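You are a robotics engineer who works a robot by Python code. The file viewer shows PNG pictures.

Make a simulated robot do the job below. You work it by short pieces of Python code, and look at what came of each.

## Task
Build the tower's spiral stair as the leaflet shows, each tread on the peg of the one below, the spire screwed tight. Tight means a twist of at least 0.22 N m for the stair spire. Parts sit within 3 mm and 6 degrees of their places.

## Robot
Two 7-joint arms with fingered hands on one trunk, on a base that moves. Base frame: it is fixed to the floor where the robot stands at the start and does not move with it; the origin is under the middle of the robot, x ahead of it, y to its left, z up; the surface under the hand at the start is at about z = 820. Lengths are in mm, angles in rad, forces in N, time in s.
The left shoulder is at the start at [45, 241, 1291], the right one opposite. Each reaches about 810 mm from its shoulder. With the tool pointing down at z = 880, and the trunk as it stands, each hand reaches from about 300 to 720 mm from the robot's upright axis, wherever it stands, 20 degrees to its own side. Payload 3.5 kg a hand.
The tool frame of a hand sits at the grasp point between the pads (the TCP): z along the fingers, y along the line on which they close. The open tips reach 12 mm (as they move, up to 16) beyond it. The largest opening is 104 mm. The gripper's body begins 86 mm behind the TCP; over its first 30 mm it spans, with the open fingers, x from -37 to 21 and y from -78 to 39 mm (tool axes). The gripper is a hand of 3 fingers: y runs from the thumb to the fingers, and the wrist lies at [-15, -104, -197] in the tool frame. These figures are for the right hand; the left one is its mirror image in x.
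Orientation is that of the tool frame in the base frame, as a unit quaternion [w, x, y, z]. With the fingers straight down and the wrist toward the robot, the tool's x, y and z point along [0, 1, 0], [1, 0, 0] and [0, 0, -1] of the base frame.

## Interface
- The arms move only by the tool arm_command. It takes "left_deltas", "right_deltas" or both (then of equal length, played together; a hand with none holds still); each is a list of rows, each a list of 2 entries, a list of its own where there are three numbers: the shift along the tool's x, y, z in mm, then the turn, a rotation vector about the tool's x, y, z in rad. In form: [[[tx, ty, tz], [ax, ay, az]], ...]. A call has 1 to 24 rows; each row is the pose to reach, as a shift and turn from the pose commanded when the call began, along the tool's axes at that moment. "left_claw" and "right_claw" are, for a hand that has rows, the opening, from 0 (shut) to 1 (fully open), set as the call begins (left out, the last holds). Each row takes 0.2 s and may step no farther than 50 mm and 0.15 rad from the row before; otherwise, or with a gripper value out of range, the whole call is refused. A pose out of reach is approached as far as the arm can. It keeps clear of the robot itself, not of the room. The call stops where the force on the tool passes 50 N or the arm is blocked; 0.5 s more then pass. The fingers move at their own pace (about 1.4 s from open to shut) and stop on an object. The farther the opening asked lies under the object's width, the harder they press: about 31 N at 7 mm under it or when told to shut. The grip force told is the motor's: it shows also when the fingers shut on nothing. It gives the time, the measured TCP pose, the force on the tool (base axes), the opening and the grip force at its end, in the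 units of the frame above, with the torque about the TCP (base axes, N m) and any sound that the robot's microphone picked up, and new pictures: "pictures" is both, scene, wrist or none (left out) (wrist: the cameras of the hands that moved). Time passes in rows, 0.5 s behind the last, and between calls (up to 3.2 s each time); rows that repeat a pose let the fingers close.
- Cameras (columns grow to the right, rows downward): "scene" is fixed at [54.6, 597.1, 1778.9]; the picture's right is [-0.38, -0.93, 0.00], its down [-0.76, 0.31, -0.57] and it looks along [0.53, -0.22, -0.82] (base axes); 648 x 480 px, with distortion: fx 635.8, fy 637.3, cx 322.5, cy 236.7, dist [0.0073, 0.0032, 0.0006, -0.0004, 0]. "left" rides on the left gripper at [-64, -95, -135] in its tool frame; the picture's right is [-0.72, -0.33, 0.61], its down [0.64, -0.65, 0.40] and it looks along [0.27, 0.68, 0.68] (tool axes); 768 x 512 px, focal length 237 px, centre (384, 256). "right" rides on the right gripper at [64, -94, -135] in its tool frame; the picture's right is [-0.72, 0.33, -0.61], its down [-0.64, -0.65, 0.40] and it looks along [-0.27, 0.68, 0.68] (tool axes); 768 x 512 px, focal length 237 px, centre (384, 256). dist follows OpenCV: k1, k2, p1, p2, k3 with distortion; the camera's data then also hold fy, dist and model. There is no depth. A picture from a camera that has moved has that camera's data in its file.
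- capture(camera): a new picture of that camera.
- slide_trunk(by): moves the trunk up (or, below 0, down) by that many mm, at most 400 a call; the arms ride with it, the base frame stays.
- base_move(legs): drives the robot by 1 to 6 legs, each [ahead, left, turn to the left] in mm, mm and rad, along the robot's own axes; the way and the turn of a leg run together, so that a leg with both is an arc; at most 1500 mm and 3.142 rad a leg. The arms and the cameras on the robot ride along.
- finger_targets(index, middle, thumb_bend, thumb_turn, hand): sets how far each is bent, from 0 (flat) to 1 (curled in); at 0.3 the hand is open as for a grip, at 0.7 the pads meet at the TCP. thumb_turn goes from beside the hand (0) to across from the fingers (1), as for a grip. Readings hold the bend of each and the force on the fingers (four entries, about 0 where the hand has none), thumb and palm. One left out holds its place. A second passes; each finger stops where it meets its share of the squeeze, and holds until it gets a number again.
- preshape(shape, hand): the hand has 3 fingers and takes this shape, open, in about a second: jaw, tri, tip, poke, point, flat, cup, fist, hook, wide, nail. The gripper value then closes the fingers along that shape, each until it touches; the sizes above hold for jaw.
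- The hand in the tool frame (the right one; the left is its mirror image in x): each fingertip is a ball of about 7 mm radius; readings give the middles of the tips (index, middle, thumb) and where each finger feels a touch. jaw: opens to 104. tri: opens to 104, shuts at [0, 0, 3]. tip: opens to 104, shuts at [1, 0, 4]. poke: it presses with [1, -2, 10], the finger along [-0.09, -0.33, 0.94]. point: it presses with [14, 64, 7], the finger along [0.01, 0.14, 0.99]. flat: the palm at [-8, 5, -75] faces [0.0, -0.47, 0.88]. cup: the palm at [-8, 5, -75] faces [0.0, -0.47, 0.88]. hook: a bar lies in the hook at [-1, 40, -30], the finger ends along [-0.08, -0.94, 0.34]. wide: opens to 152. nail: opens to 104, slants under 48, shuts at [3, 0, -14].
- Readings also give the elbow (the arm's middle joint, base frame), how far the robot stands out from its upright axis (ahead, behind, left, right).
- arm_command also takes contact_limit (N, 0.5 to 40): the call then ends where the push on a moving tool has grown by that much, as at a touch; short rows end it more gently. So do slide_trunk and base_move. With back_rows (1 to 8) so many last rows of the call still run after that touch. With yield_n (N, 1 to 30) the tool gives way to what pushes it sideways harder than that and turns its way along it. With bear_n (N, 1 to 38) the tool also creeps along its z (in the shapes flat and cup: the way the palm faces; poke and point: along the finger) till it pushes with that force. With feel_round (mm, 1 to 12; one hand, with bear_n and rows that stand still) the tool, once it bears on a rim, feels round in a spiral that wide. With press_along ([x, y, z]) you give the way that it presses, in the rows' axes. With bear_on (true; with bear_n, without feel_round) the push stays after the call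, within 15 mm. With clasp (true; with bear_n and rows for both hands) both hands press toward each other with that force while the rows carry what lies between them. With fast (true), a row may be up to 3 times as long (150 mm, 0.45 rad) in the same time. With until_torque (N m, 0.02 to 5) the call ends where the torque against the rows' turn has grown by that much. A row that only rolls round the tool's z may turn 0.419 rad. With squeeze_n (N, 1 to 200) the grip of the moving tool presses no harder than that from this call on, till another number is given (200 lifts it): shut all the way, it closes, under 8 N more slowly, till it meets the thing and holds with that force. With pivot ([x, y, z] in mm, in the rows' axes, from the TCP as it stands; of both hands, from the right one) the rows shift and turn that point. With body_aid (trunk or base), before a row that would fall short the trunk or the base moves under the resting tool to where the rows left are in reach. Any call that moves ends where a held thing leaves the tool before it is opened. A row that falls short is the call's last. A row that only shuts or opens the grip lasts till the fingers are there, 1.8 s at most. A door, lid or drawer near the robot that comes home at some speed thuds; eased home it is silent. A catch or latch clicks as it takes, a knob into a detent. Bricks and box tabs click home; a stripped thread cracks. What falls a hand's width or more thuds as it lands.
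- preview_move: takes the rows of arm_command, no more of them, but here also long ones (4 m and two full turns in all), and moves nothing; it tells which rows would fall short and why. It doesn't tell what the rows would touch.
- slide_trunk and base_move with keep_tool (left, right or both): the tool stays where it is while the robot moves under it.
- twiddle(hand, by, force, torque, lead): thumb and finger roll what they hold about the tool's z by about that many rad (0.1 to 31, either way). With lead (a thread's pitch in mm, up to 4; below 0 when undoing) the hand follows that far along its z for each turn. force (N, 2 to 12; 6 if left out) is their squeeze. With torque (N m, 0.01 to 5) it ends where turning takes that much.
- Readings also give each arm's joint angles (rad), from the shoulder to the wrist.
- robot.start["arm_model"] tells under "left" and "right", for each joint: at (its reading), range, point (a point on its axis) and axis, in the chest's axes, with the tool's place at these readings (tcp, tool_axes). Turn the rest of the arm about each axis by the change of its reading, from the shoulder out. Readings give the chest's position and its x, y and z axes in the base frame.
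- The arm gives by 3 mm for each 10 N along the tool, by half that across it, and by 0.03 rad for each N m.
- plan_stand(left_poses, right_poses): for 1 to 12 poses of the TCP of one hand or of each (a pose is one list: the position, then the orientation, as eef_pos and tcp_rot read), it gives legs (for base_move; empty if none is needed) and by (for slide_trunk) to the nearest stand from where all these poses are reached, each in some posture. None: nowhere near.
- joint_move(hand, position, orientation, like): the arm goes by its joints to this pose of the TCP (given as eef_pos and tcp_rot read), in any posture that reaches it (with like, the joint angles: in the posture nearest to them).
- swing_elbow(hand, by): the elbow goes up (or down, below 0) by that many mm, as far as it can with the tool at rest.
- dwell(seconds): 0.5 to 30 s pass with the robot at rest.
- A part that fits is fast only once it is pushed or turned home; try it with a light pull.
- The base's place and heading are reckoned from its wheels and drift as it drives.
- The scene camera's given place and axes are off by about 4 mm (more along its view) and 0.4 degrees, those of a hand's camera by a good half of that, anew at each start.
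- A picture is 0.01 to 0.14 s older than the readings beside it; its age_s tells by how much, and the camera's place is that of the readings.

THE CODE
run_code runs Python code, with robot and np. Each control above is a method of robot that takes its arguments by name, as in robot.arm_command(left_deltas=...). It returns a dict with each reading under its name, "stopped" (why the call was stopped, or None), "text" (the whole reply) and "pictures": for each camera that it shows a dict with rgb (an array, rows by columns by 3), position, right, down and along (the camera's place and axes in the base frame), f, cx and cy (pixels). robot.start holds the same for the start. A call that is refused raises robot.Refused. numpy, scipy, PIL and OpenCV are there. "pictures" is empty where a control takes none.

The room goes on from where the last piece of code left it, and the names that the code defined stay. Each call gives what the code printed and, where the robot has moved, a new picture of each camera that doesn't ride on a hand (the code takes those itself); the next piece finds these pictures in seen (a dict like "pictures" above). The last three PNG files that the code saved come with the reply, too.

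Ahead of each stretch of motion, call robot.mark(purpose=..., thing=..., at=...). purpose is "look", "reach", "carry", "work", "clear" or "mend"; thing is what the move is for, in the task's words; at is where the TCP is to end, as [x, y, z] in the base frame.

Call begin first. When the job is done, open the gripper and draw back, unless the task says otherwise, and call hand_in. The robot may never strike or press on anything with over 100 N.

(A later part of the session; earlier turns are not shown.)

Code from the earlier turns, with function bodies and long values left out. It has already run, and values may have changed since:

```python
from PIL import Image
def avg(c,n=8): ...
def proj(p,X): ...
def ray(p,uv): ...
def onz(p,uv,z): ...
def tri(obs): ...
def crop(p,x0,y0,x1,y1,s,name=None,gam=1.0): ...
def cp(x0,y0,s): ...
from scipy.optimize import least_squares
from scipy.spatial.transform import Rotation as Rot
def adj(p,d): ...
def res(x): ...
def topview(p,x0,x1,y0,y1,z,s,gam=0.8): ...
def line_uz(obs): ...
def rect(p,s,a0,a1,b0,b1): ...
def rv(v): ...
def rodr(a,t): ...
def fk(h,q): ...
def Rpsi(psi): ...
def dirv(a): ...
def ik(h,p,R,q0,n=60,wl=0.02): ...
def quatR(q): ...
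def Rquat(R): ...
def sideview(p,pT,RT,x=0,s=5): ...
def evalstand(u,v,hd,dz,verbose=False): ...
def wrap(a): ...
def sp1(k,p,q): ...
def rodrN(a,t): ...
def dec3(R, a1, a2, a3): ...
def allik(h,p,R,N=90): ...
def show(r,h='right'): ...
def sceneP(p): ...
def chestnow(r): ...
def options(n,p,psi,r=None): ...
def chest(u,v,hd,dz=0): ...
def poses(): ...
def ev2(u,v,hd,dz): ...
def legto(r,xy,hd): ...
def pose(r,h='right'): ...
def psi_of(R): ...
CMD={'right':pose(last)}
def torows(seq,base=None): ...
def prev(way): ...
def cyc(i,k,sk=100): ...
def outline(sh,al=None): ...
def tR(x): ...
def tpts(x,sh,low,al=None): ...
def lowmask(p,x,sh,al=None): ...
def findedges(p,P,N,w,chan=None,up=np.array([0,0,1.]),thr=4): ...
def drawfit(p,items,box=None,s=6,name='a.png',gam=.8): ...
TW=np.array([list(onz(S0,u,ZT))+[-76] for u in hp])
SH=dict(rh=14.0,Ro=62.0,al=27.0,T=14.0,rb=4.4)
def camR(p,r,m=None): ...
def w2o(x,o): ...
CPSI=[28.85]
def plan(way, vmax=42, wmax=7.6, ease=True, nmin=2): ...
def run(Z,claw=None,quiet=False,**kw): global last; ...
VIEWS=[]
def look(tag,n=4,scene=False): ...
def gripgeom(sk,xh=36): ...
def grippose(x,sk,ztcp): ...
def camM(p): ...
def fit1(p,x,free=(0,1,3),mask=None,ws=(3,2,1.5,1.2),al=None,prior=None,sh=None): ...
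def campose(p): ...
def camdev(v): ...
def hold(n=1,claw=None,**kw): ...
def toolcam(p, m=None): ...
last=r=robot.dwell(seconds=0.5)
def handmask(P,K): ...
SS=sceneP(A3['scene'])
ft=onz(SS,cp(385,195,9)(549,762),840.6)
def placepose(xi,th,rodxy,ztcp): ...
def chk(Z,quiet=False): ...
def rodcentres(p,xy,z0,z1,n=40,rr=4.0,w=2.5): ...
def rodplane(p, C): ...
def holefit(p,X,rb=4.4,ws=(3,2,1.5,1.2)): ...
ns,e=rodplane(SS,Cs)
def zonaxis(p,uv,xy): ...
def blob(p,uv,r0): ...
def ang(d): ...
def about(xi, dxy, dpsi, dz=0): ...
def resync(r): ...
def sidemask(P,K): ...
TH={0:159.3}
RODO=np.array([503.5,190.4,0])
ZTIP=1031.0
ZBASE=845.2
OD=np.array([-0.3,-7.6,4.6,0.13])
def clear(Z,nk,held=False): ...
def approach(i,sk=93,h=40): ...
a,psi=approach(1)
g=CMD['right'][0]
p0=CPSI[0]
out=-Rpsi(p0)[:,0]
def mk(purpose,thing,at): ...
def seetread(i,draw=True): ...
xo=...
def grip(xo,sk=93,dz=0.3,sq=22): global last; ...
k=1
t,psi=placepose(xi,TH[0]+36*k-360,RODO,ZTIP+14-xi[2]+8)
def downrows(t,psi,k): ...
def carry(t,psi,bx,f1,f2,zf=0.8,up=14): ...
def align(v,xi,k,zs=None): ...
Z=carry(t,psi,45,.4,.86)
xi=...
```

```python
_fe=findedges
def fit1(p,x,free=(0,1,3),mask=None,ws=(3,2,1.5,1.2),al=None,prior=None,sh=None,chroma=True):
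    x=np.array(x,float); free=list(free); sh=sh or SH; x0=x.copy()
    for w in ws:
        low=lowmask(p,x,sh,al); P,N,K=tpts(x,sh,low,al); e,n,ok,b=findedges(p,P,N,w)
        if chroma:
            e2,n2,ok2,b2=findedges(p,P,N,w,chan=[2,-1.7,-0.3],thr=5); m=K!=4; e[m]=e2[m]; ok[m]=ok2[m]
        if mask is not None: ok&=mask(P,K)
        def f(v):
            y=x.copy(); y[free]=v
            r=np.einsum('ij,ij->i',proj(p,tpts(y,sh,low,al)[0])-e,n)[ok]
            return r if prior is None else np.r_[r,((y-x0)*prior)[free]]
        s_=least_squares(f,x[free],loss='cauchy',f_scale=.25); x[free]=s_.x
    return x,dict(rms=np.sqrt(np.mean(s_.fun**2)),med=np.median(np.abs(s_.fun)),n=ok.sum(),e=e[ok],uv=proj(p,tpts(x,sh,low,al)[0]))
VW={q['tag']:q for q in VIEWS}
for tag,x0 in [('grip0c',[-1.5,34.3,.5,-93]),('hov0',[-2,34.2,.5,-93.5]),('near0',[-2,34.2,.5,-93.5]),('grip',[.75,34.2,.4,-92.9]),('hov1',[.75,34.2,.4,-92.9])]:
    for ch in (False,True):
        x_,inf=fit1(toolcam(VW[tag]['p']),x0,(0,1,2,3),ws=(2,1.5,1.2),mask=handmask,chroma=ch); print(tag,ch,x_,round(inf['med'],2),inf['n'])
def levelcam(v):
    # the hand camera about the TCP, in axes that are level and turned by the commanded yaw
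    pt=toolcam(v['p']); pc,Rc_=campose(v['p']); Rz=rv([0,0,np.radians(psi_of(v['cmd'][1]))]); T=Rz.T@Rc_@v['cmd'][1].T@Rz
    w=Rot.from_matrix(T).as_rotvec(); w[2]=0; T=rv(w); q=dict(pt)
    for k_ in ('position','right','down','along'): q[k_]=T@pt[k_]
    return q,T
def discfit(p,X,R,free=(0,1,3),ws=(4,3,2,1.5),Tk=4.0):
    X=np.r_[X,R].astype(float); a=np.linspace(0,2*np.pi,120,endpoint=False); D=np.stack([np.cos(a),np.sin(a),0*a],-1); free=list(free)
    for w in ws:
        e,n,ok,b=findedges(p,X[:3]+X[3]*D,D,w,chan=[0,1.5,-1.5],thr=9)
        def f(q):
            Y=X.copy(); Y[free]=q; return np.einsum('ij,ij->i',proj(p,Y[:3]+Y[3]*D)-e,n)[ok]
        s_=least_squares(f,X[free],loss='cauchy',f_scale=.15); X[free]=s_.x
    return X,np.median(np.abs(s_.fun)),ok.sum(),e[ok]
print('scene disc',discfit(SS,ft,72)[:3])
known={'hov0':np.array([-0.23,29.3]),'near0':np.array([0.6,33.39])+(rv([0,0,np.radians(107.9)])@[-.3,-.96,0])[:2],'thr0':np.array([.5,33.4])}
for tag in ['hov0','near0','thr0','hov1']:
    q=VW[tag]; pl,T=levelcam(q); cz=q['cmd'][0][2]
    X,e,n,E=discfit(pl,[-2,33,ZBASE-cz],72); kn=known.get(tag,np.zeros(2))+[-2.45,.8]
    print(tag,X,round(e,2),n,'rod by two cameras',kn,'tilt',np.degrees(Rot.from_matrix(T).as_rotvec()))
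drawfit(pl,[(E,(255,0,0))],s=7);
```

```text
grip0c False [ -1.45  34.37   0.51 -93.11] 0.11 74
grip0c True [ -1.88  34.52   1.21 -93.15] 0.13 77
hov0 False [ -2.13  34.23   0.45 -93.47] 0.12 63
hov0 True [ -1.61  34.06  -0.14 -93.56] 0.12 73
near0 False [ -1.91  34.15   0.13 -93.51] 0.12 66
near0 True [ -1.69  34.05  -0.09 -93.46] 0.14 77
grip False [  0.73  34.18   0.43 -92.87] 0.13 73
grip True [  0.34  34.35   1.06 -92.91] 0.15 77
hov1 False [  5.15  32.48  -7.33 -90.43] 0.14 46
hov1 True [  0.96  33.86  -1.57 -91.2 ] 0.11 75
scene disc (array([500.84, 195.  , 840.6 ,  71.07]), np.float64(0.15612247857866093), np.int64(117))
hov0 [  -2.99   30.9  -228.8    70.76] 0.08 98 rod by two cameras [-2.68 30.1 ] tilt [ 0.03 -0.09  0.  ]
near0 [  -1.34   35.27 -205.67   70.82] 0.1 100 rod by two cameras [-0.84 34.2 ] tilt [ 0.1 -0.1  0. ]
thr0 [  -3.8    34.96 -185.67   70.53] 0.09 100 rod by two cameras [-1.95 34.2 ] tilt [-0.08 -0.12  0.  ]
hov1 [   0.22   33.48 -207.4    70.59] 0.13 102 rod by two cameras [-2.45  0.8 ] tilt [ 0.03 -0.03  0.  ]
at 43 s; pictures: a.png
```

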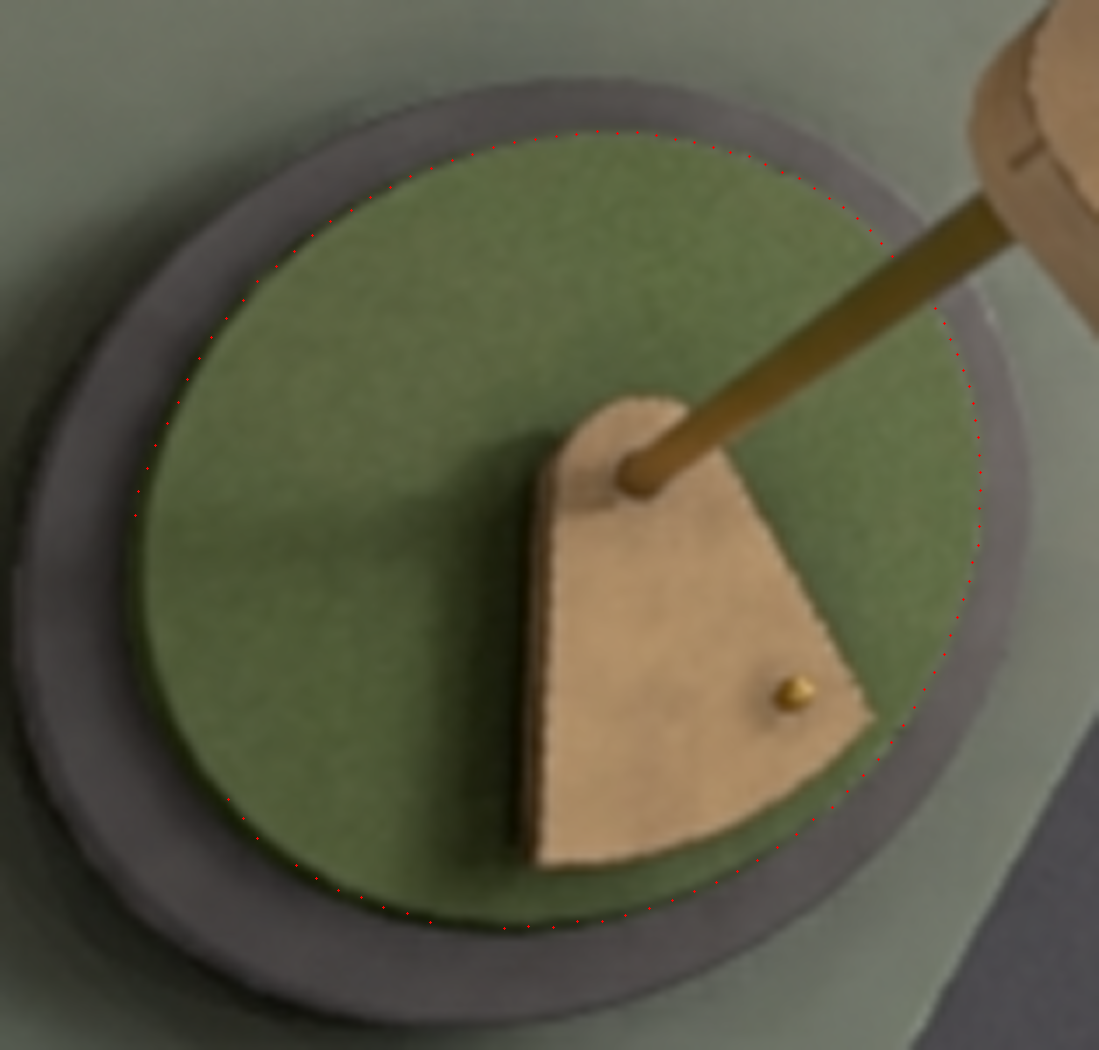

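```python
def fit6(p,x,free=(0,1,2,3,4,5),ws=(2,1.5,1.2),mask=None,prior=None,al=None):
    x=np.array(x,float); x=np.r_[x,np.zeros(6-len(x))]; free=list(free); x0=x.copy()
    for w in ws:
        low=lowmask(p,x,SH,al); P,N,K=tpts(x,SH,low,al); e,n,ok,b=findedges(p,P,N,w)
        e2,n2,ok2,b2=findedges(p,P,N,w,chan=[2,-1.7,-0.3],thr=5); m=K!=4; e[m]=e2[m]; ok[m]=ok2[m]
        Pt,Nt,_=tpts(x,SH,[],al); et,nt,okt,bt=findedges(p,Pt,Nt,w,chan=[.5,.4,.1],thr=3); okt&=low
        if mask is not None: ok&=mask(P,K); okt&=mask(P,K)
        def f(v):
            y=x.copy(); y[free]=v
            r=np.r_[np.einsum('ij,ij->i',proj(p,tpts(y,SH,low,al)[0])-e,n)[ok],np.einsum('ij,ij->i',proj(p,tpts(y,SH,[],al)[0])-et,nt)[okt]]
            return r if prior is None else np.r_[r,((y-x0)*prior)[free]]
        s_=least_squares(f,x[free],loss='cauchy',f_scale=.25); x[free]=s_.x
    return x,dict(med=np.median(np.abs(s_.fun)),n=ok.sum()+okt.sum(),e=np.vstack([e[ok],et[okt]]),uv=np.vstack([proj(p,tpts(x,SH,low,al)[0]),proj(p,tpts(x,SH,[],al)[0])[low]]))
ims=[]
for tag in ['grip0c','hov0','near0','grip','hov1']:
    pt=toolcam(VW[tag]['p']); x0=[-1.8,34.3,.4,-93.3] if '0' in tag else [.75,34.2,.4,-92.5]
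    x6,inf=fit6(pt,x0,mask=handmask); x4,inf4=fit6(pt,x0,(0,1,2,3),mask=handmask)
    u,rr=blob(pt,proj(pt,x6[:3]+tR(x6)@(48*dirv(18)+[0,0,3]))[0],4.4); uh=proj(pt,holefit(pt,x6[:3])[0])[0]
    print(tag,x6,round(inf['med'],2),x4[:4],round(inf4['med'],2),'peg px',u,'hole px',uh)
    if tag in('grip','hov1'): ims.append(drawfit(pt,[(inf['uv'],(0,255,255))],box=[300,245,415,350],s=7,name=None))
Image.fromarray(np.hstack(ims)).save('a.png')
```

```text
grip0c [ -1.93  34.38   1.44 -91.78  -0.55   2.21] 0.17 [ -1.82  34.48   1.17 -93.14] 0.15 peg px [392.78 299.44] hole px [337.82 274.39]
hov0 [ -1.59  34.03  -0.05 -93.56  -0.54  -0.17] 0.13 [ -1.21  33.93  -0.63 -93.47] 0.15 peg px [393.08 300.44] hole px [337.62 275.22]
near0 [ -1.75  34.06   0.16 -93.61  -0.69  -0.32] 0.16 [ -1.28  33.92  -0.61 -93.34] 0.15 peg px [392.89 300.47] hole px [337.62 275.21]
grip [ -0.18  34.22   2.06 -91.71  -1.11   1.9 ] 0.16 [  0.4   34.31   1.03 -92.84] 0.2 peg px [394.1  297.36] hole px [339.61 272.55]
hov1 [  0.95  33.84  -1.39 -91.17  -0.57   0.28] 0.14 [  1.15  33.8   -1.72 -91.36] 0.17 peg px [394.45 297.65] hole px [338.78 273.34]
at 43 s; pictures: a.png
```

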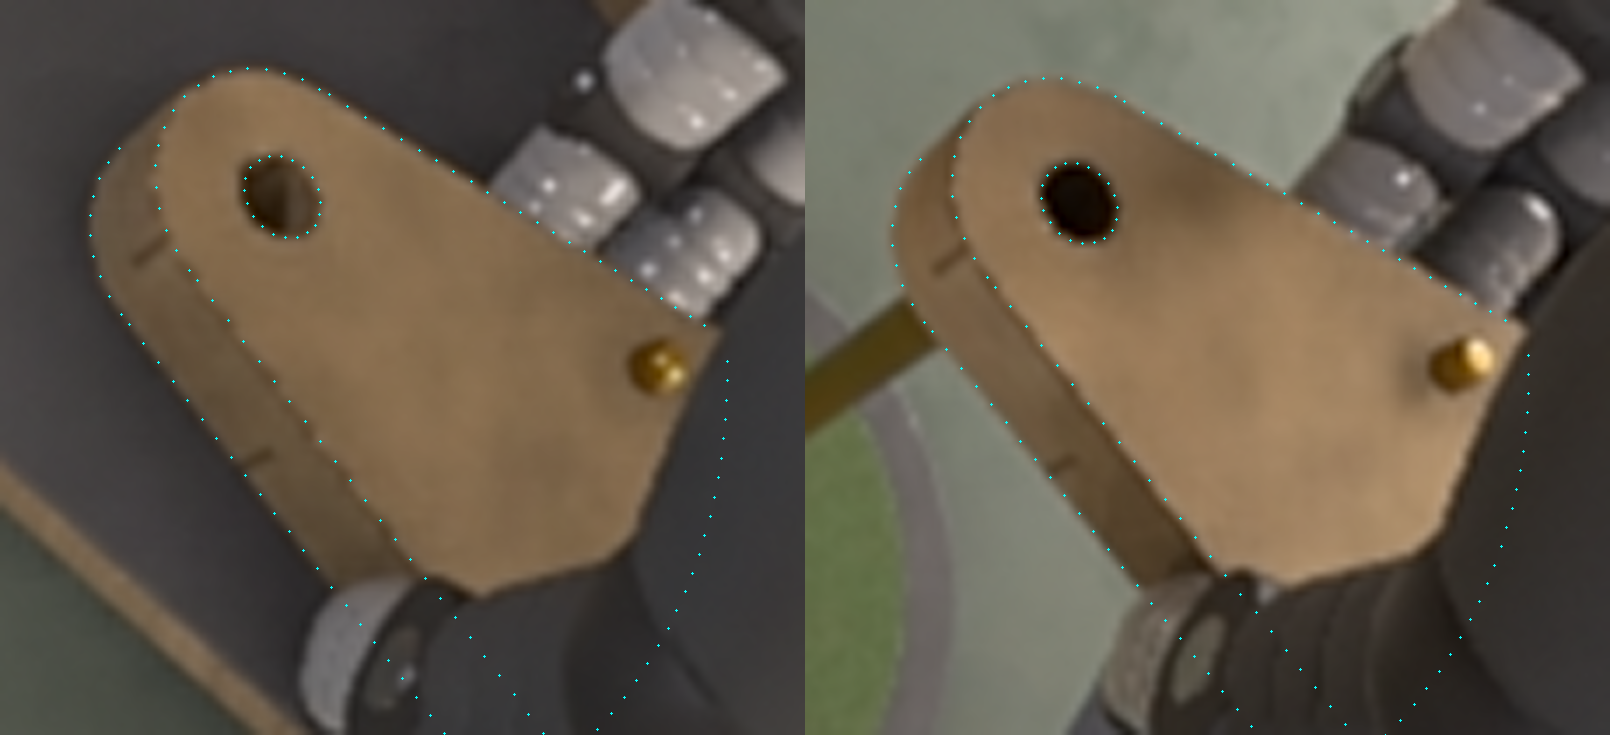

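```python
def align(v,xi,k,zs=None,al_=None,xprev=None):
    cz=v['cmd'][0][2]; psi_=psi_of(v['cmd'][1]); Rz=rv([0,0,np.radians(psi_)])
    pt=toolcam(v['p']); pl,T=levelcam(v)
    xi,inf=fit6(pt,np.r_[xi[:4],0,0],mask=handmask,ws=(2.5,1.5,1.2),prior=np.array([0,0,.5,0,.6,.6]),al=al_)
    Hh,rb_,e=holefit(pt,xi[:3],ws=(1.5,1.2)); Hl=T@Hh
    ztop=ZBASE+14*k; z0,z1=zs or (ztop+8,min(1012,cz-54))
    Ch=rodcentres(pl,Hl[:2],z0-cz,z1-cz,w=5); nh,e2=rodplane(pl,Ch)
    if z1-z0<70:
        nh=np.median([np.cross(ray(pl,u[:2]),[0,0,1])/np.linalg.norm(ray(pl,u[:2])[:2]) for u in Ch],0)
    nh=nh*np.sign(nh[1]); oh=(Hl-pl['position'])@nh; a=np.array([nh[1],-nh[0],0])
    X,ed,nd,E=discfit(pl,[Hl[0],Hl[1],ZBASE-cz],70.7); oa=(Hl-X[:3])@a-0.7
    print(' in hand',xi,'med %.2f'%inf['med'],'hole',Hh,'| rod n=%d e=%.2f r=%.2f'%(len(Ch),e2,np.median(Ch[:,3])),'nz %.4f'%nh[2])
    print(' lateral off %.2f (disc says %.2f) | along off by disc %.2f'%(oh,(Hl-X[:3])@nh,oa),X,'e %.2f n %d'%(ed,nd))
    xt,inft=fit1(pl,[X[0]+.7,X[1],ztop-cz,TH[k-1]-psi_],(0,1,3),ws=(4,2.5,1.5,1.2),mask=lambda P,K:(K!=4))
    xt2,_=fit1(pl,xt,(0,1,2,3),ws=(1.5,1.2),mask=lambda P,K:(K!=4))
    dth=(xt[3]+36-xi[3]+180)%360-180
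    print(' top tread',xt,'med %.2f n %d'%(inft['med'],inft['n']),'z free %.1f'%(xt2[2]-xt[2]),'abs th %.2f'%(xt[3]+psi_),'along off %.2f lat %.2f'%((Hl-xt[:3])@a,(Hl-xt[:3])@nh),'turn needed %.2f'%dth)
    SV=sceneP(v['s']); Hw=np.r_[ft[:2],cz+xi[2]-OD[2]]
    xs,infs=fit1(SV,np.r_[Hw,xi[3]+psi_-OD[3],0,0],(0,1),ws=(2.5,2,1.5,1.2),al=al_); os2=(xs[:3]-SV['position'])@ns
    Hs,rbs,es=holefit(SV,xs[:3],ws=(1.5,1.2)); os_=(Hs-SV['position'])@ns
    Cs2=rodcentres(SV,ft[:2],ztop+10,1015); ro=np.array([ray(SV,u[:2])@ns*np.linalg.norm(np.r_[ft[:2],u[2]]-SV['position']) for u in Cs2]) if len(Cs2) else np.zeros(0)
    nst=Rz.T@ns
    print(' scene: hole r %.2f e %.2f off %.2f | outline off %.2f med %.2f n %d'%(rbs,es,os_,os2,infs['med'],infs['n']),xs[:2]-ft[:2],'| rod shift',np.round(np.percentile(ro,[25,50,75]),2) if len(ro) else None,'| weights lat %.2f along %.2f'%(nst@nh,nst@a),'-> along off %.2f (outline) %.2f (hole)'%((os2-oh*(nst@nh))/(nst@a),(os_-oh*(nst@nh))/(nst@a)))
    A_=drawfit(pl,[(inf['uv'],(0,255,255)),(Ch[:,:2],(255,0,0)),(inft['uv'],(255,255,0))],box=[225,235,410,405],s=5,name=None)
    u=proj(SV,Hw)[0]; B_=drawfit(SV,[(infs['uv'],(0,255,255))],box=[int(u[0])-55,int(u[1])-45,int(u[0])+55,int(u[1])+125],s=5,name=None)
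    Image.fromarray(np.hstack([A_,B_])).save('a.png')
    return xi,dict(oh=oh,oa=oa,dth=dth,mv=lambda oa_: (Rz@(-oh*nh-oa_*a))[:2],pl=pl,Hl=Hl,xt=xt)
xi,al=align(VW['hov1'],np.array([.75,34.2,-.3,-92.5]),1)
```

```text
in hand [  0.87  33.86  -1.25 -91.28  -0.55   0.1 ] med 0.13 hole [ 0.98 33.93 -1.25] | rod n=40 e=0.06 r=3.66 nz 0.0002
 lateral off 0.35 (disc says 0.70) | along off by disc -0.11 [   0.22   33.48 -207.4    70.59] e 0.13 n 102
 top tread [   0.41   33.37 -193.4   231.28] med 0.07 n 65 z free 1.4 abs th 159.45 along off 0.37 lat 0.75 turn needed -1.44
 scene: hole r 3.94 e 0.10 off 0.05 | outline off 0.47 med 0.23 n 76 [ 1.43 -1.3 ] | rod shift [-0.07  0.05  0.14] | weights lat 0.68 along -0.73 -> along off -0.32 (outline) 0.25 (hole)
at 43 s; pictures: a.png
```

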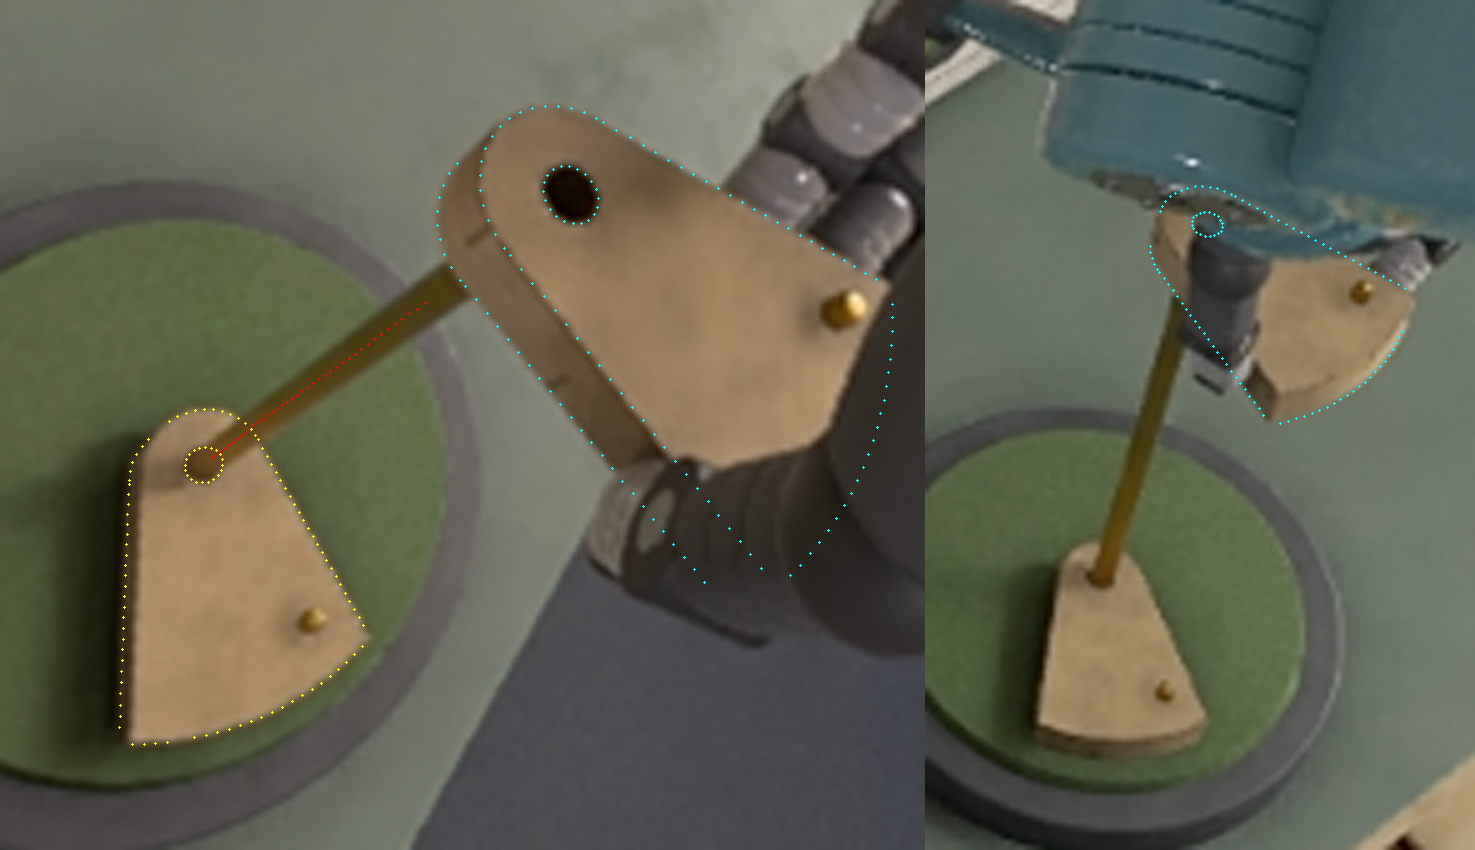

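```python
def thread(xi,dxy,dth,k,lim=4):
    t,psi=about(xi,dxy,dth); seat=ZBASE+14*(k+1)-xi[2]; z0=t[2]; ent=ZTIP+14-xi[2]
    zs=[z0-1.0]+list(np.linspace(z0-3,ent-4,4))+list(np.linspace(ent-9,seat+9,11 if k<7 else 7))+list(np.linspace(seat+6.5,seat-3.5,7))
    r=run(np.array([np.r_[t[:2],z,psi] for z in zs]),contact_limit=lim)
    if r['stopped']: CMD['right']=(np.r_[t[:2],r['right_eef_pos'][2]+0.4],CMD['right'][1])
    print(' entry at %.1f, seat expected %.1f, now %.1f'%(ent,seat,r['right_eef_pos'][2]))
    v=look(f'seat{k}',scene=True); camdev(v); pl,T=levelcam(v); cz=CMD['right'][0][2]
    x_,inf=fit1(pl,xi,(0,1,3),ws=(2,1.5),mask=sidemask); print(' in hand',x_[:4])
    a=drawfit(pl,[(inf['uv'],(0,255,255))],box=[250,225,420,405],s=5,name=None); b=crop(v['s'],395,190,515,340,6,None,.8)
    Image.fromarray(np.hstack([a,b])).save('a.png')
    return r
r=thread(xi,al['mv'](-0.1),al['dth'],1)
```

```text
stop: stopped in row 9 (right hand): the force on the tool changed by as much as was asked; the commanded pose now lies on the row's line, as far along as the tool got | t 46.4
 pos [466.8, 181.9, 997.7] psi -73.09 zaxis [ 0. -0. -1.] F [5.3, 0.7, -2.0] T [0.0, 0.0, -0.01] open 38.4 grip 21.9
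 q [0.77, 2.15, -1.147, 2.215, -2.046, 1.297, -0.969] elbow [214.8, 161.5, 1340.7] chest [21.3, 634.0, 1221.8]
 tips [[6.0, 25.0, 4.9], [-10.4, 28.7, 3.9], [0.9, -29.1, 2.8]] ff [13.8, 7.7, 0.0, 0.0, 20.8, 0.0]
  ['right_touch: [[4.9, 20.9, 3.8], [-12.1, 23.9, 4.0], [0.2, -25.7, 2.8]]', "right joints allow a turn about the tool's z of: [6.283, -3.316]", "stopped in row 9 (right hand): the force on the tool changed by as much as was asked; the commanded pose now lies on the row's line, as far along as the tool got"]
 meas-cmd [ -3.4    0.73 126.75] [-0.11 -0.02  0.18]
 entry at 1046.3, seat expected 874.5, now 997.7
 cam-cmd [-1.72  1.35 -0.84] [-0.06 -0.08  0.22]
 in hand [  1.92  34.02  -1.25 -92.54]
at 46 s; pictures: scene, a.png
```

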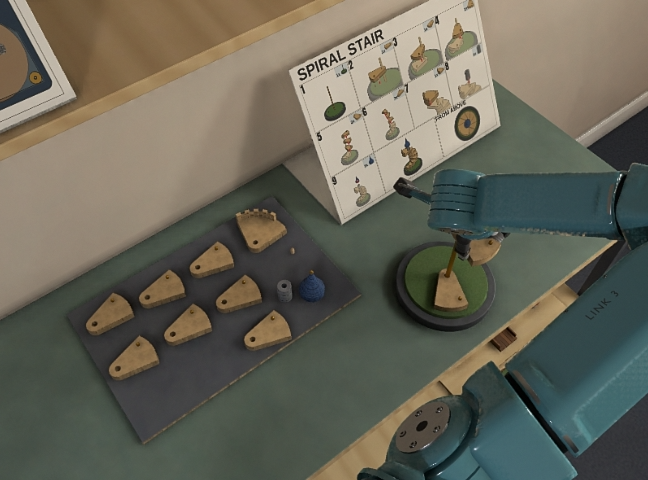

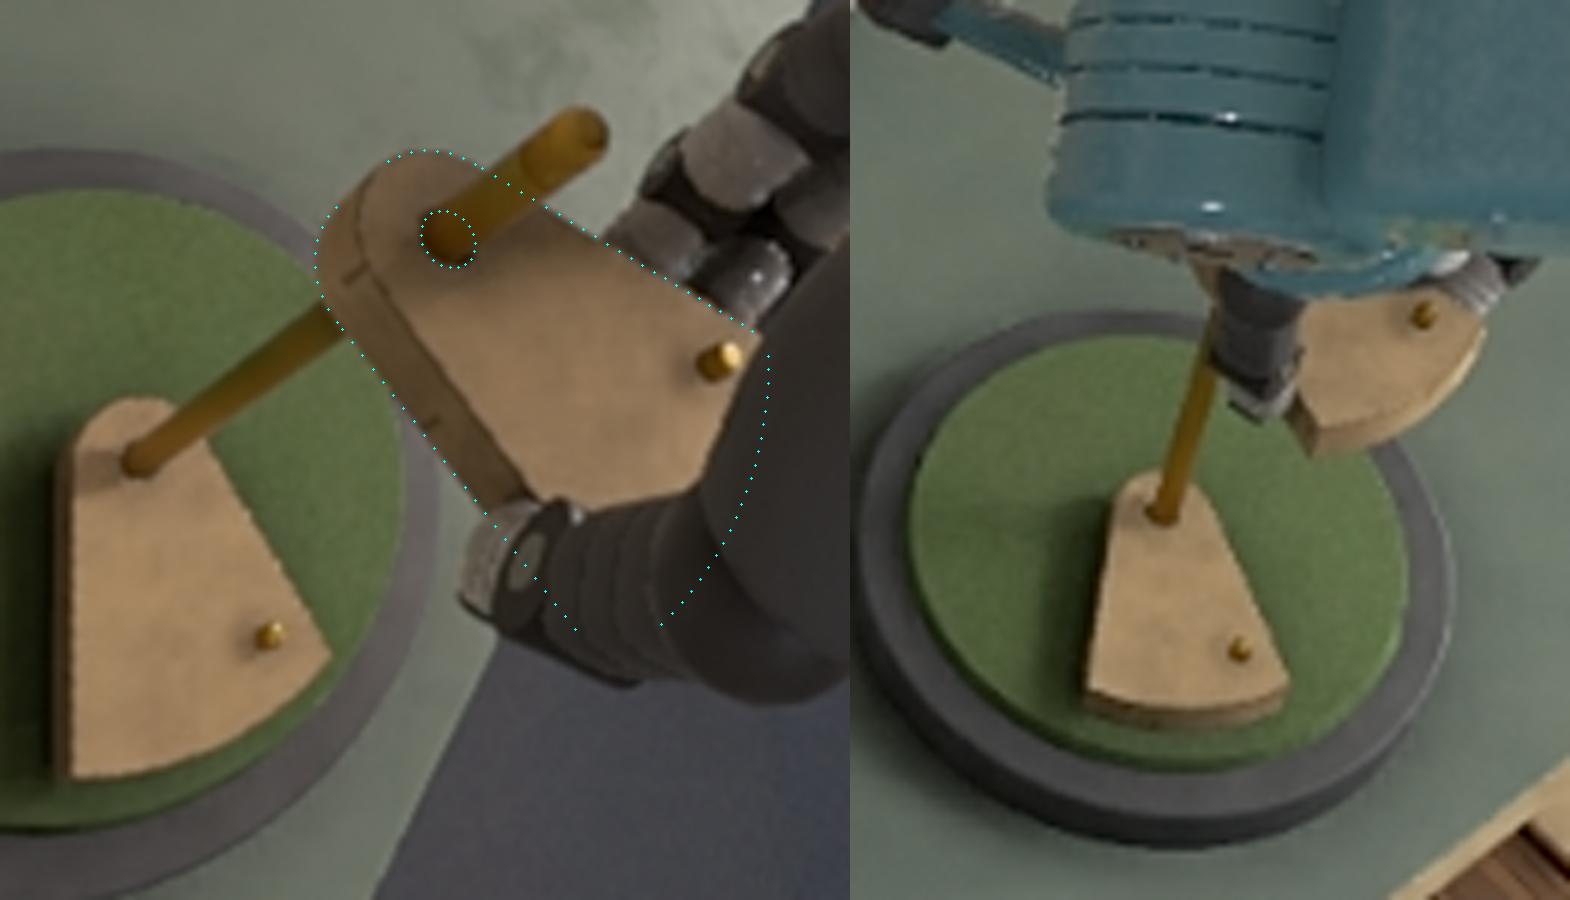

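```python
def relturn(v,xi,k,al_=None):
    pl,T=levelcam(v); cz=v['cmd'][0][2]; psi_=psi_of(v['cmd'][1]); ztop=ZBASE+14*k
    x6,inf=fit6(pl,xi,mask=sidemask,prior=np.array([0,0,.5,0,.6,.6]),al=al_)
    xt,inft=fit1(pl,[x6[0],x6[1],ztop-cz,TH[k-1]-psi_],(0,1,3),ws=(4,2.5,1.5,1.2),mask=lambda P,K:(K!=4))
    u,_=blob(pl,proj(pl,x6[:3]+tR(x6)@(48*dirv(18)+[0,0,3]))[0],4.4); own=onz(pl,u,x6[2]+3)-x6[:3]
    print(' in hand',x6,'by own peg %.2f r %.1f'%(ang(own)-18,np.hypot(*own[:2])),'| top tread',xt,'turn needed %.2f'%((xt[3]+36-x6[3]+180)%360-180))
    return x6,(xt[3]+36-x6[3]+180)%360-180
x6,dth=relturn(VIEWS[-1],xi,1); relturn(VW['hov1'],xi,1);
```

```text
in hand [  1.83  33.81  -0.95 -92.2   -0.46   1.19] by own peg -93.58 r 49.3 | top tread [   0.75   34.84 -138.9   232.38] turn needed 0.58
 in hand [  0.56  33.73  -0.9  -90.69  -0.46   0.81] by own peg -92.12 r 49.7 | top tread [   0.41   33.37 -193.4   231.28] turn needed -2.03
at 46 s; pictures: none, as the robot has not moved
```

```python
def slide(xi,dxy,dth,k,lim=5):
    t,psi=about(xi,dxy,dth); seat=ZBASE+14*(k+1)-xi[2]; z0=t[2]
    zs=[z0-2.0]+(list(np.linspace(z0-6,seat+9,max(2,int((z0-seat)/12)))) if z0>seat+16 else [])+[z for z in np.linspace(seat+6.5,seat-3.5,7) if z<z0-2.5]
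    r=run(np.array([np.r_[t[:2],z,psi] for z in zs]),contact_limit=lim)
    if r['stopped']: CMD['right']=(np.r_[t[:2],r['right_eef_pos'][2]+0.4],CMD['right'][1])
    print(' seat expected %.1f, now %.1f'%(seat,r['right_eef_pos'][2]))
    v=look(f'seat{k}',scene=True); camdev(v); pl,T=levelcam(v)
    x_,inf=fit1(pl,xi,(0,1,3),ws=(2,1.5),mask=sidemask); print(' in hand',x_[:4])
    a=drawfit(pl,[(inf['uv'],(0,255,255))],box=[250,225,420,405],s=5,name=None); b=crop(v['s'],395,190,515,340,6,None,.8)
    Image.fromarray(np.hstack([a,b])).save('a.png')
    return r
r=slide(x6,[1.4,0.2],0.8,1)
```

```text
stop: stopped in row 6 (right hand): the force on the tool changed by as much as was asked; the commanded pose now lies on the row's line, as far along as the tool got | t 48.9
 pos [470.6, 178.6, 958.6] psi -72.64 zaxis [ 0. -0. -1.] F [1.3, -1.9, -0.8] T [-0.01, 0.0, -0.09] open 38.5 grip 21.6
 q [0.73, 2.073, -1.218, 2.187, -2.145, 1.251, -0.887] elbow [233.4, 159.2, 1323.6] chest [20.8, 633.8, 1221.8]
 tips [[6.7, 24.4, 4.6], [-9.6, 28.7, 4.3], [-1.1, -29.6, 3.1]] ff [12.8, 7.8, 0.0, 0.1, 19.0, 0.1]
  ['right_touch: [[5.8, 19.9, 3.8], [-11.0, 24.2, 4.2], [-2.2, -24.3, 2.1]]', "right joints allow a turn about the tool's z of: [6.283, -3.316]", "stopped in row 6 (right hand): the force on the tool changed by as much as was asked; the commanded pose now lies on the row's line, as far along as the tool got"]
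 meas-cmd [-1.12 -2.31 87.95] [-0.23 -0.03 -0.16]
 seat expected 874.1, now 958.6
 cam-cmd [-0.83  0.48  0.8 ] [-0.11 -0.01 -0.23]
 in hand [  0.38  33.24  -0.95 -89.6 ]
at 49 s; pictures: scene, a.png
```

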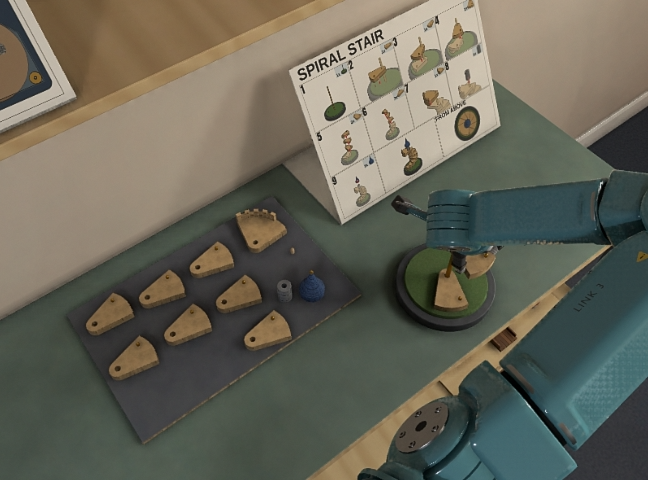

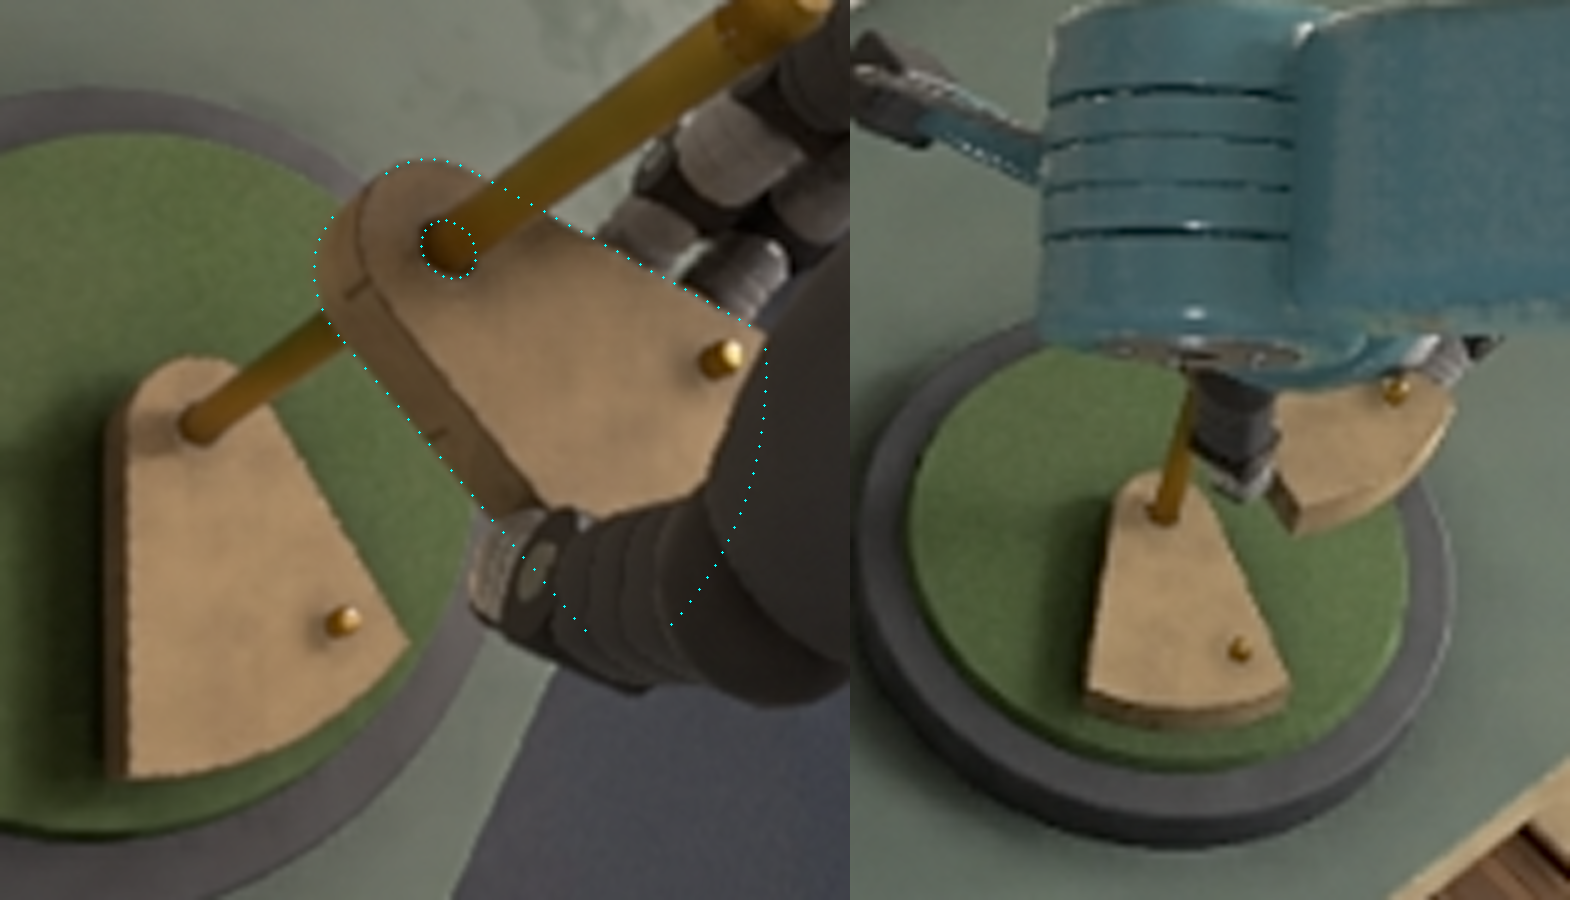

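```python
x6,dth=relturn(VIEWS[-1],np.r_[0.4,33.3,-.95,-89.8,0,0],1)
def lower(xi,dxy,dth,k,h=22,lim=9,step=5):
    t,psi=about(xi,dxy,0); t2,psi2=about(xi,dxy,dth); seat=ZBASE+14*(k+1)-xi[2]; z0=t[2]; n=int(np.ceil((z0-seat-h)/step)); n=min(max(n,2),24)
    Z=[]
    for i in range(1,n+1):
        f=min(1,i/4); Z.append(np.r_[t[:2]+(t2-t)[:2]*f,z0+(seat+h-z0)*i/n,psi+(psi2-psi)*f])
    r=run(np.array(Z),contact_limit=lim)
    if r['stopped']: CMD['right']=(np.r_[t2[:2],r['right_eef_pos'][2]+0.4],CMD['right'][1])
    v=look(f'low{k}',scene=True); camdev(v); pl,T=levelcam(v)
    x_,inf=fit1(pl,xi,(0,1,3),ws=(3,2,1.5),mask=sidemask)
    x6,dth=relturn(v,x_,k)
    a=drawfit(pl,[(inf['uv'],(0,255,255))],box=[250,225,420,405],s=5,name=None); b=crop(v['s'],395,190,515,340,6,None,.8)
    Image.fromarray(np.hstack([a,b])).save('a.png')
    return x6,dth
x6,dth=lower(x6,[.3,-.4],dth,1)
```

```text
in hand [  0.16  33.04  -0.44 -89.01  -0.1    2.7 ] by own peg -91.20 r 49.3 | top tread [ -0.78  34.05 -99.8  231.69] turn needed -3.30
stop: None | t 51.9
 pos [468.1, 182.6, 896.1] psi -75.75 zaxis [ 0. -0. -1.] F [0.2, 0.7, -0.6] T [-0.01, -0.01, 0.02] open 39.3 grip 15.5
 q [0.665, 1.913, -1.299, 2.103, -2.258, 1.236, -0.723] elbow [269.3, 160.0, 1289.0] chest [20.7, 634.0, 1221.8]
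 tips [[5.7, 24.8, 3.6], [-11.1, 29.0, 4.1], [0.5, -30.6, 2.6]] ff [9.2, 5.0, 0.1, 0.0, 13.7, 0.0]
  ['right_touch: [[5.5, 20.6, 4.3], [-12.0, 23.3, 4.0], [-0.9, -25.2, 3.4]]', "right joints allow a turn about the tool's z of: [6.283, -3.316]"]
 meas-cmd [-3.41  0.26  0.46] [-0.11 -0.01  0.03]
 cam-cmd [-1.58  1.57  2.82] [-0.05  0.12  0.12]
 in hand [  0.93  33.15  -0.43 -90.63   0.53   3.23] by own peg -93.05 r 48.8 | top tread [ -1.18  34.49 -36.44 234.48] turn needed 1.12
at 52 s; pictures: scene, a.png
```

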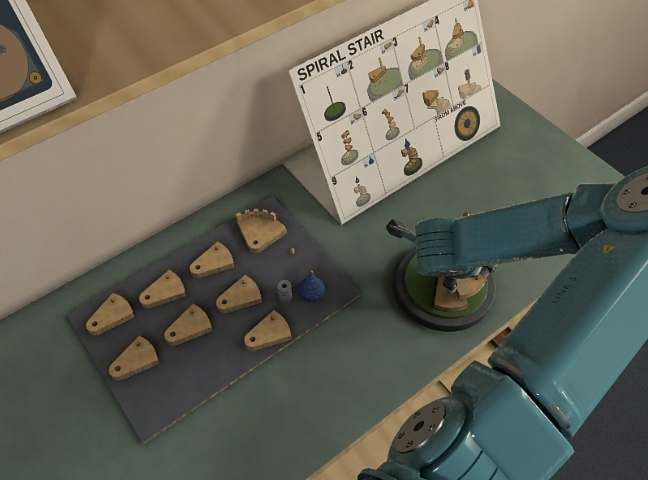

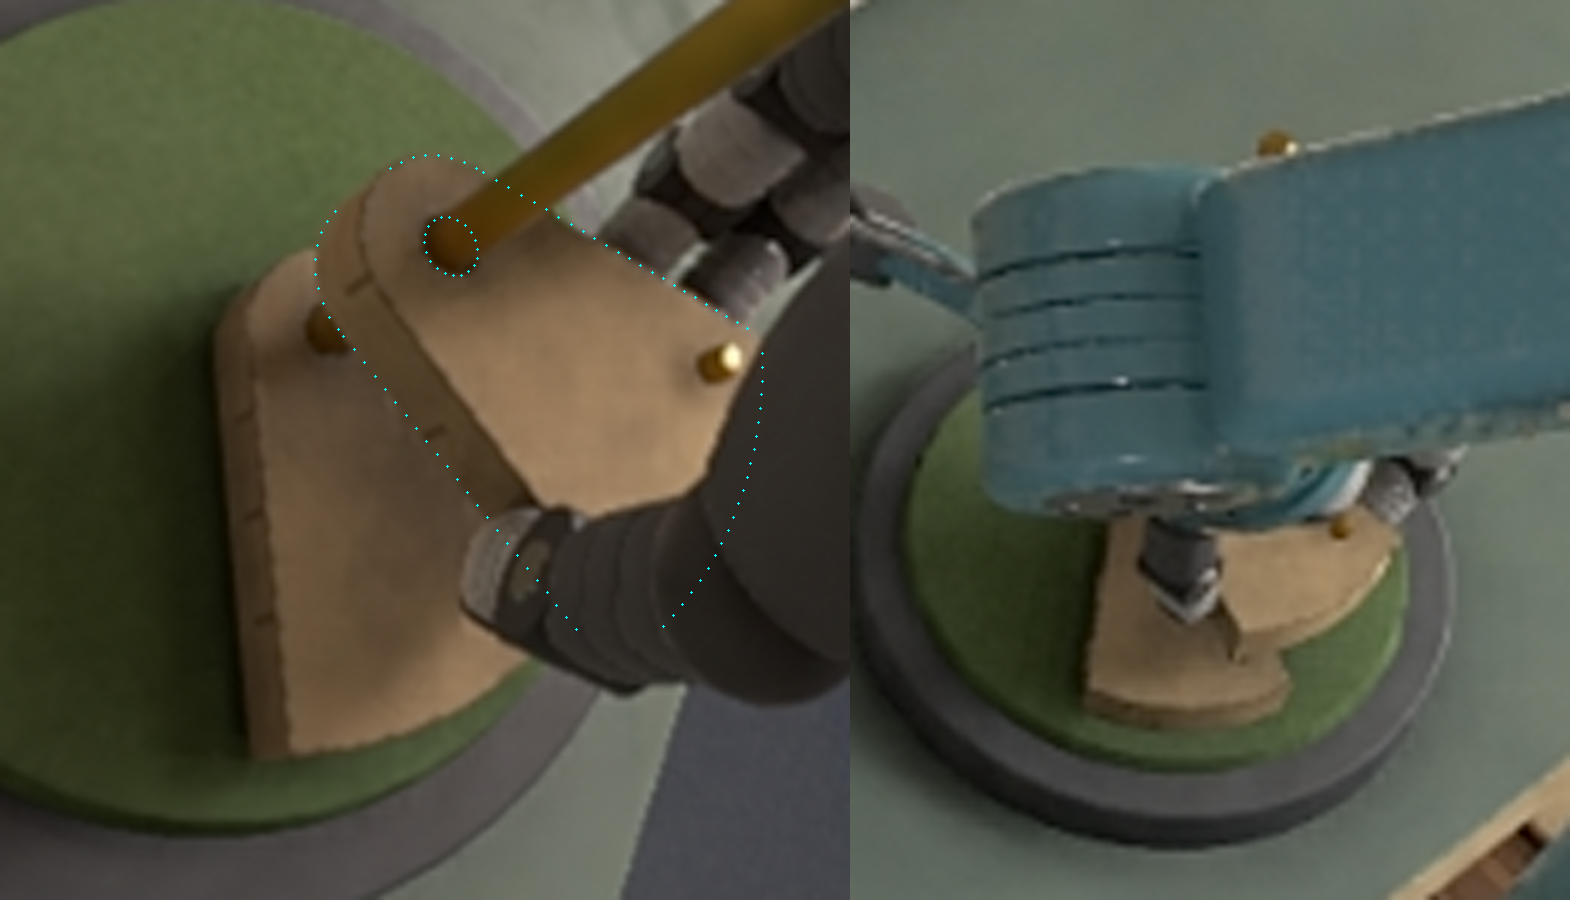

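```python
v=VIEWS[-1]; SV=sceneP(v['s']); cz=v['cmd'][0][2]
RW=np.array([501.7,194.3]); print((np.r_[RW,900]-SS['position'])@ns)
RW=RW-((np.r_[RW,900]-SS['position'])@ns)*ns[:2]
x0,inf0=fit1(sceneP(VW['hov1']['s']),np.r_[RW,854.6,159.3],(0,1,3),ws=(2,1.5,1.2),mask=lambda P,K:K!=4); print('tread0',x0,inf0['med'])
xs,infs=fit6(SV,np.r_[RW,cz-OD[2]-.5,193],(2,3),ws=(2.5,1.5,1.2),mask=lambda P,K:(K<3)&(np.linalg.norm(P[:,:2]-RW,axis=1)>45)); print('held',xs,infs['med'],infs['n'])
u,_=blob(SV,proj(SV,xs[:3]+48*dirv(xs[3]+18)+[0,0,2.5])[0],2.0)
for dz in (-1,0,1): d=onz(SV,u,xs[2]+2.5+dz)[:2]-RW; print(ang(d)%360-18,np.hypot(*d))
drawfit(SV,[(infs['uv'],(0,255,255)),(inf0['uv'],(255,255,0)),(u[None],(255,0,0))],s=14)
pl,T=levelcam(v); pt=toolcam(v['p']); u,_=blob(pt,[394,297.6],4.4); print('peg px',u)
for tag in ['grip','hov1']: print(onz(pt,blob(toolcam(VW[tag]['p']),[394,297.6],4.4)[0],3))
print(onz(pt,u,3))
```

```text
-0.2659217782748357
tread0 [501.81 194.64 854.6  159.17] 0.11367774302234154
held [501.88 194.5  894.48 191.32   0.     0.  ] 0.15614432351959168 44
191.31025026200868 47.530155211659526
190.53226035129285 47.697582036473804
189.75985434238567 47.873740662365876
peg px [394.47 298.04]
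[ 13.43 -13.2    3.  ]
[ 13.43 -13.57   3.  ]
[ 13.14 -13.71   3.  ]
at 52 s; pictures: a.png
```

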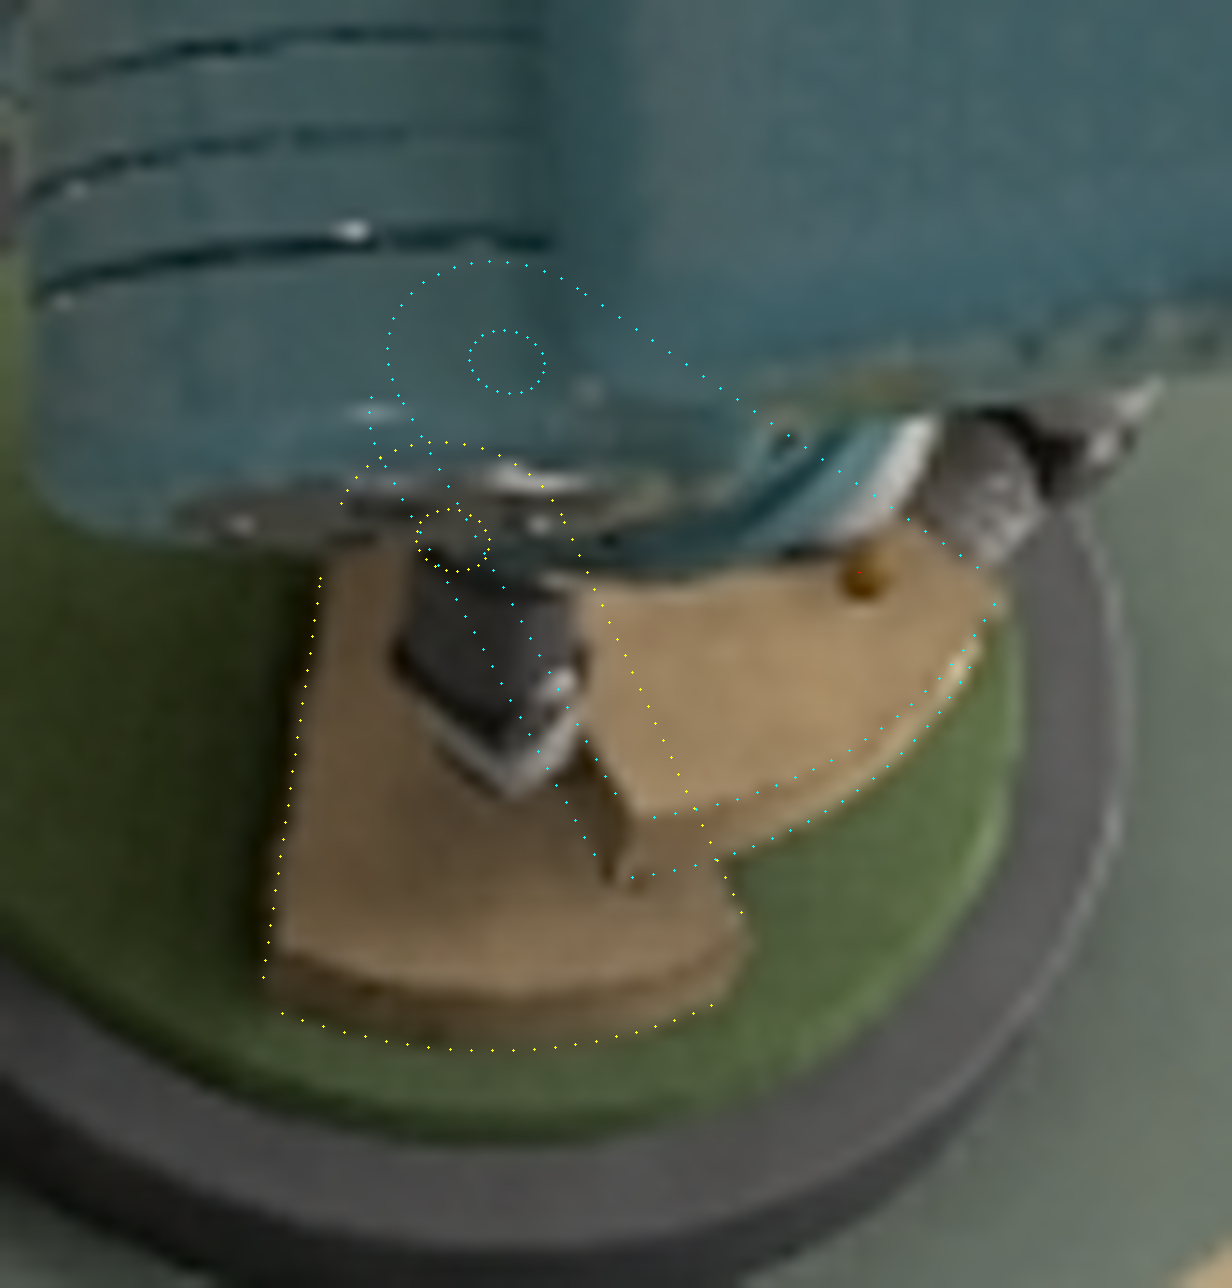

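```python
def seat(xi,dxy,dth,k,lim=4):
    t,psi=about(xi,dxy,dth); zs=ZBASE+14*(k+1)-xi[2]; z0=t[2]; p0,ps0=CMD['right'][0].copy(),CPSI[0]
    Z=[np.r_[p0[:2]+(t-p0)[:2]*f,z0+(zs+9-z0)*f,ps0+(psi-ps0)*f] for f in (1/3,2/3,1)]+[np.r_[t[:2],z,psi] for z in np.linspace(zs+7,zs-4,7)]
    r=run(np.array(Z),contact_limit=lim)
    if r['stopped']: CMD['right']=(np.r_[t[:2],r['right_eef_pos'][2]+0.4],CMD['right'][1])
    print(' seat expected %.1f, now %.1f'%(zs,r['right_eef_pos'][2]))
    v=look(f'seat{k}',scene=True); camdev(v)
    a=crop(v['p'],250,225,420,405,5,None,.8); b=crop(v['s'],395,190,515,340,6,None,.8)
    Image.fromarray(np.hstack([a,b])).save('a.png')
    return r
xi=np.array([0.4,33.6,-0.3,-92.8,0,0])
r=seat(xi,[0,0],3.4,1)
```

```text
stop: None | t 54.1
 pos [470.2, 180.4, 872.1] psi -72.51 zaxis [-0. -0. -1.] F [-0.7, 0.1, 2.9] T [0.1, 0.02, -0.06] open 39.6 grip 15.8
 q [0.634, 1.868, -1.342, 2.065, -2.34, 1.171, -0.705] elbow [275.9, 163.1, 1277.0] chest [20.4, 634.1, 1221.9]
 tips [[5.7, 24.8, 3.6], [-11.1, 29.0, 4.1], [0.5, -30.6, 2.6]] ff [8.9, 5.4, 0.1, 0.1, 16.7, 0.0]
  ['right_touch: [[5.2, 20.4, 4.0], [-11.8, 24.1, 4.2], [0.1, -26.1, 4.5]]', "right joints allow a turn about the tool's z of: [6.283, -3.316]"]
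 meas-cmd [-1.83 -0.02  2.6 ] [-0.02  0.11 -0.13]
 seat expected 873.5, now 872.1
 cam-cmd [-1.35  1.02  4.08] [-0.07  0.08 -0.07]
at 54 s; pictures: scene, a.png
```

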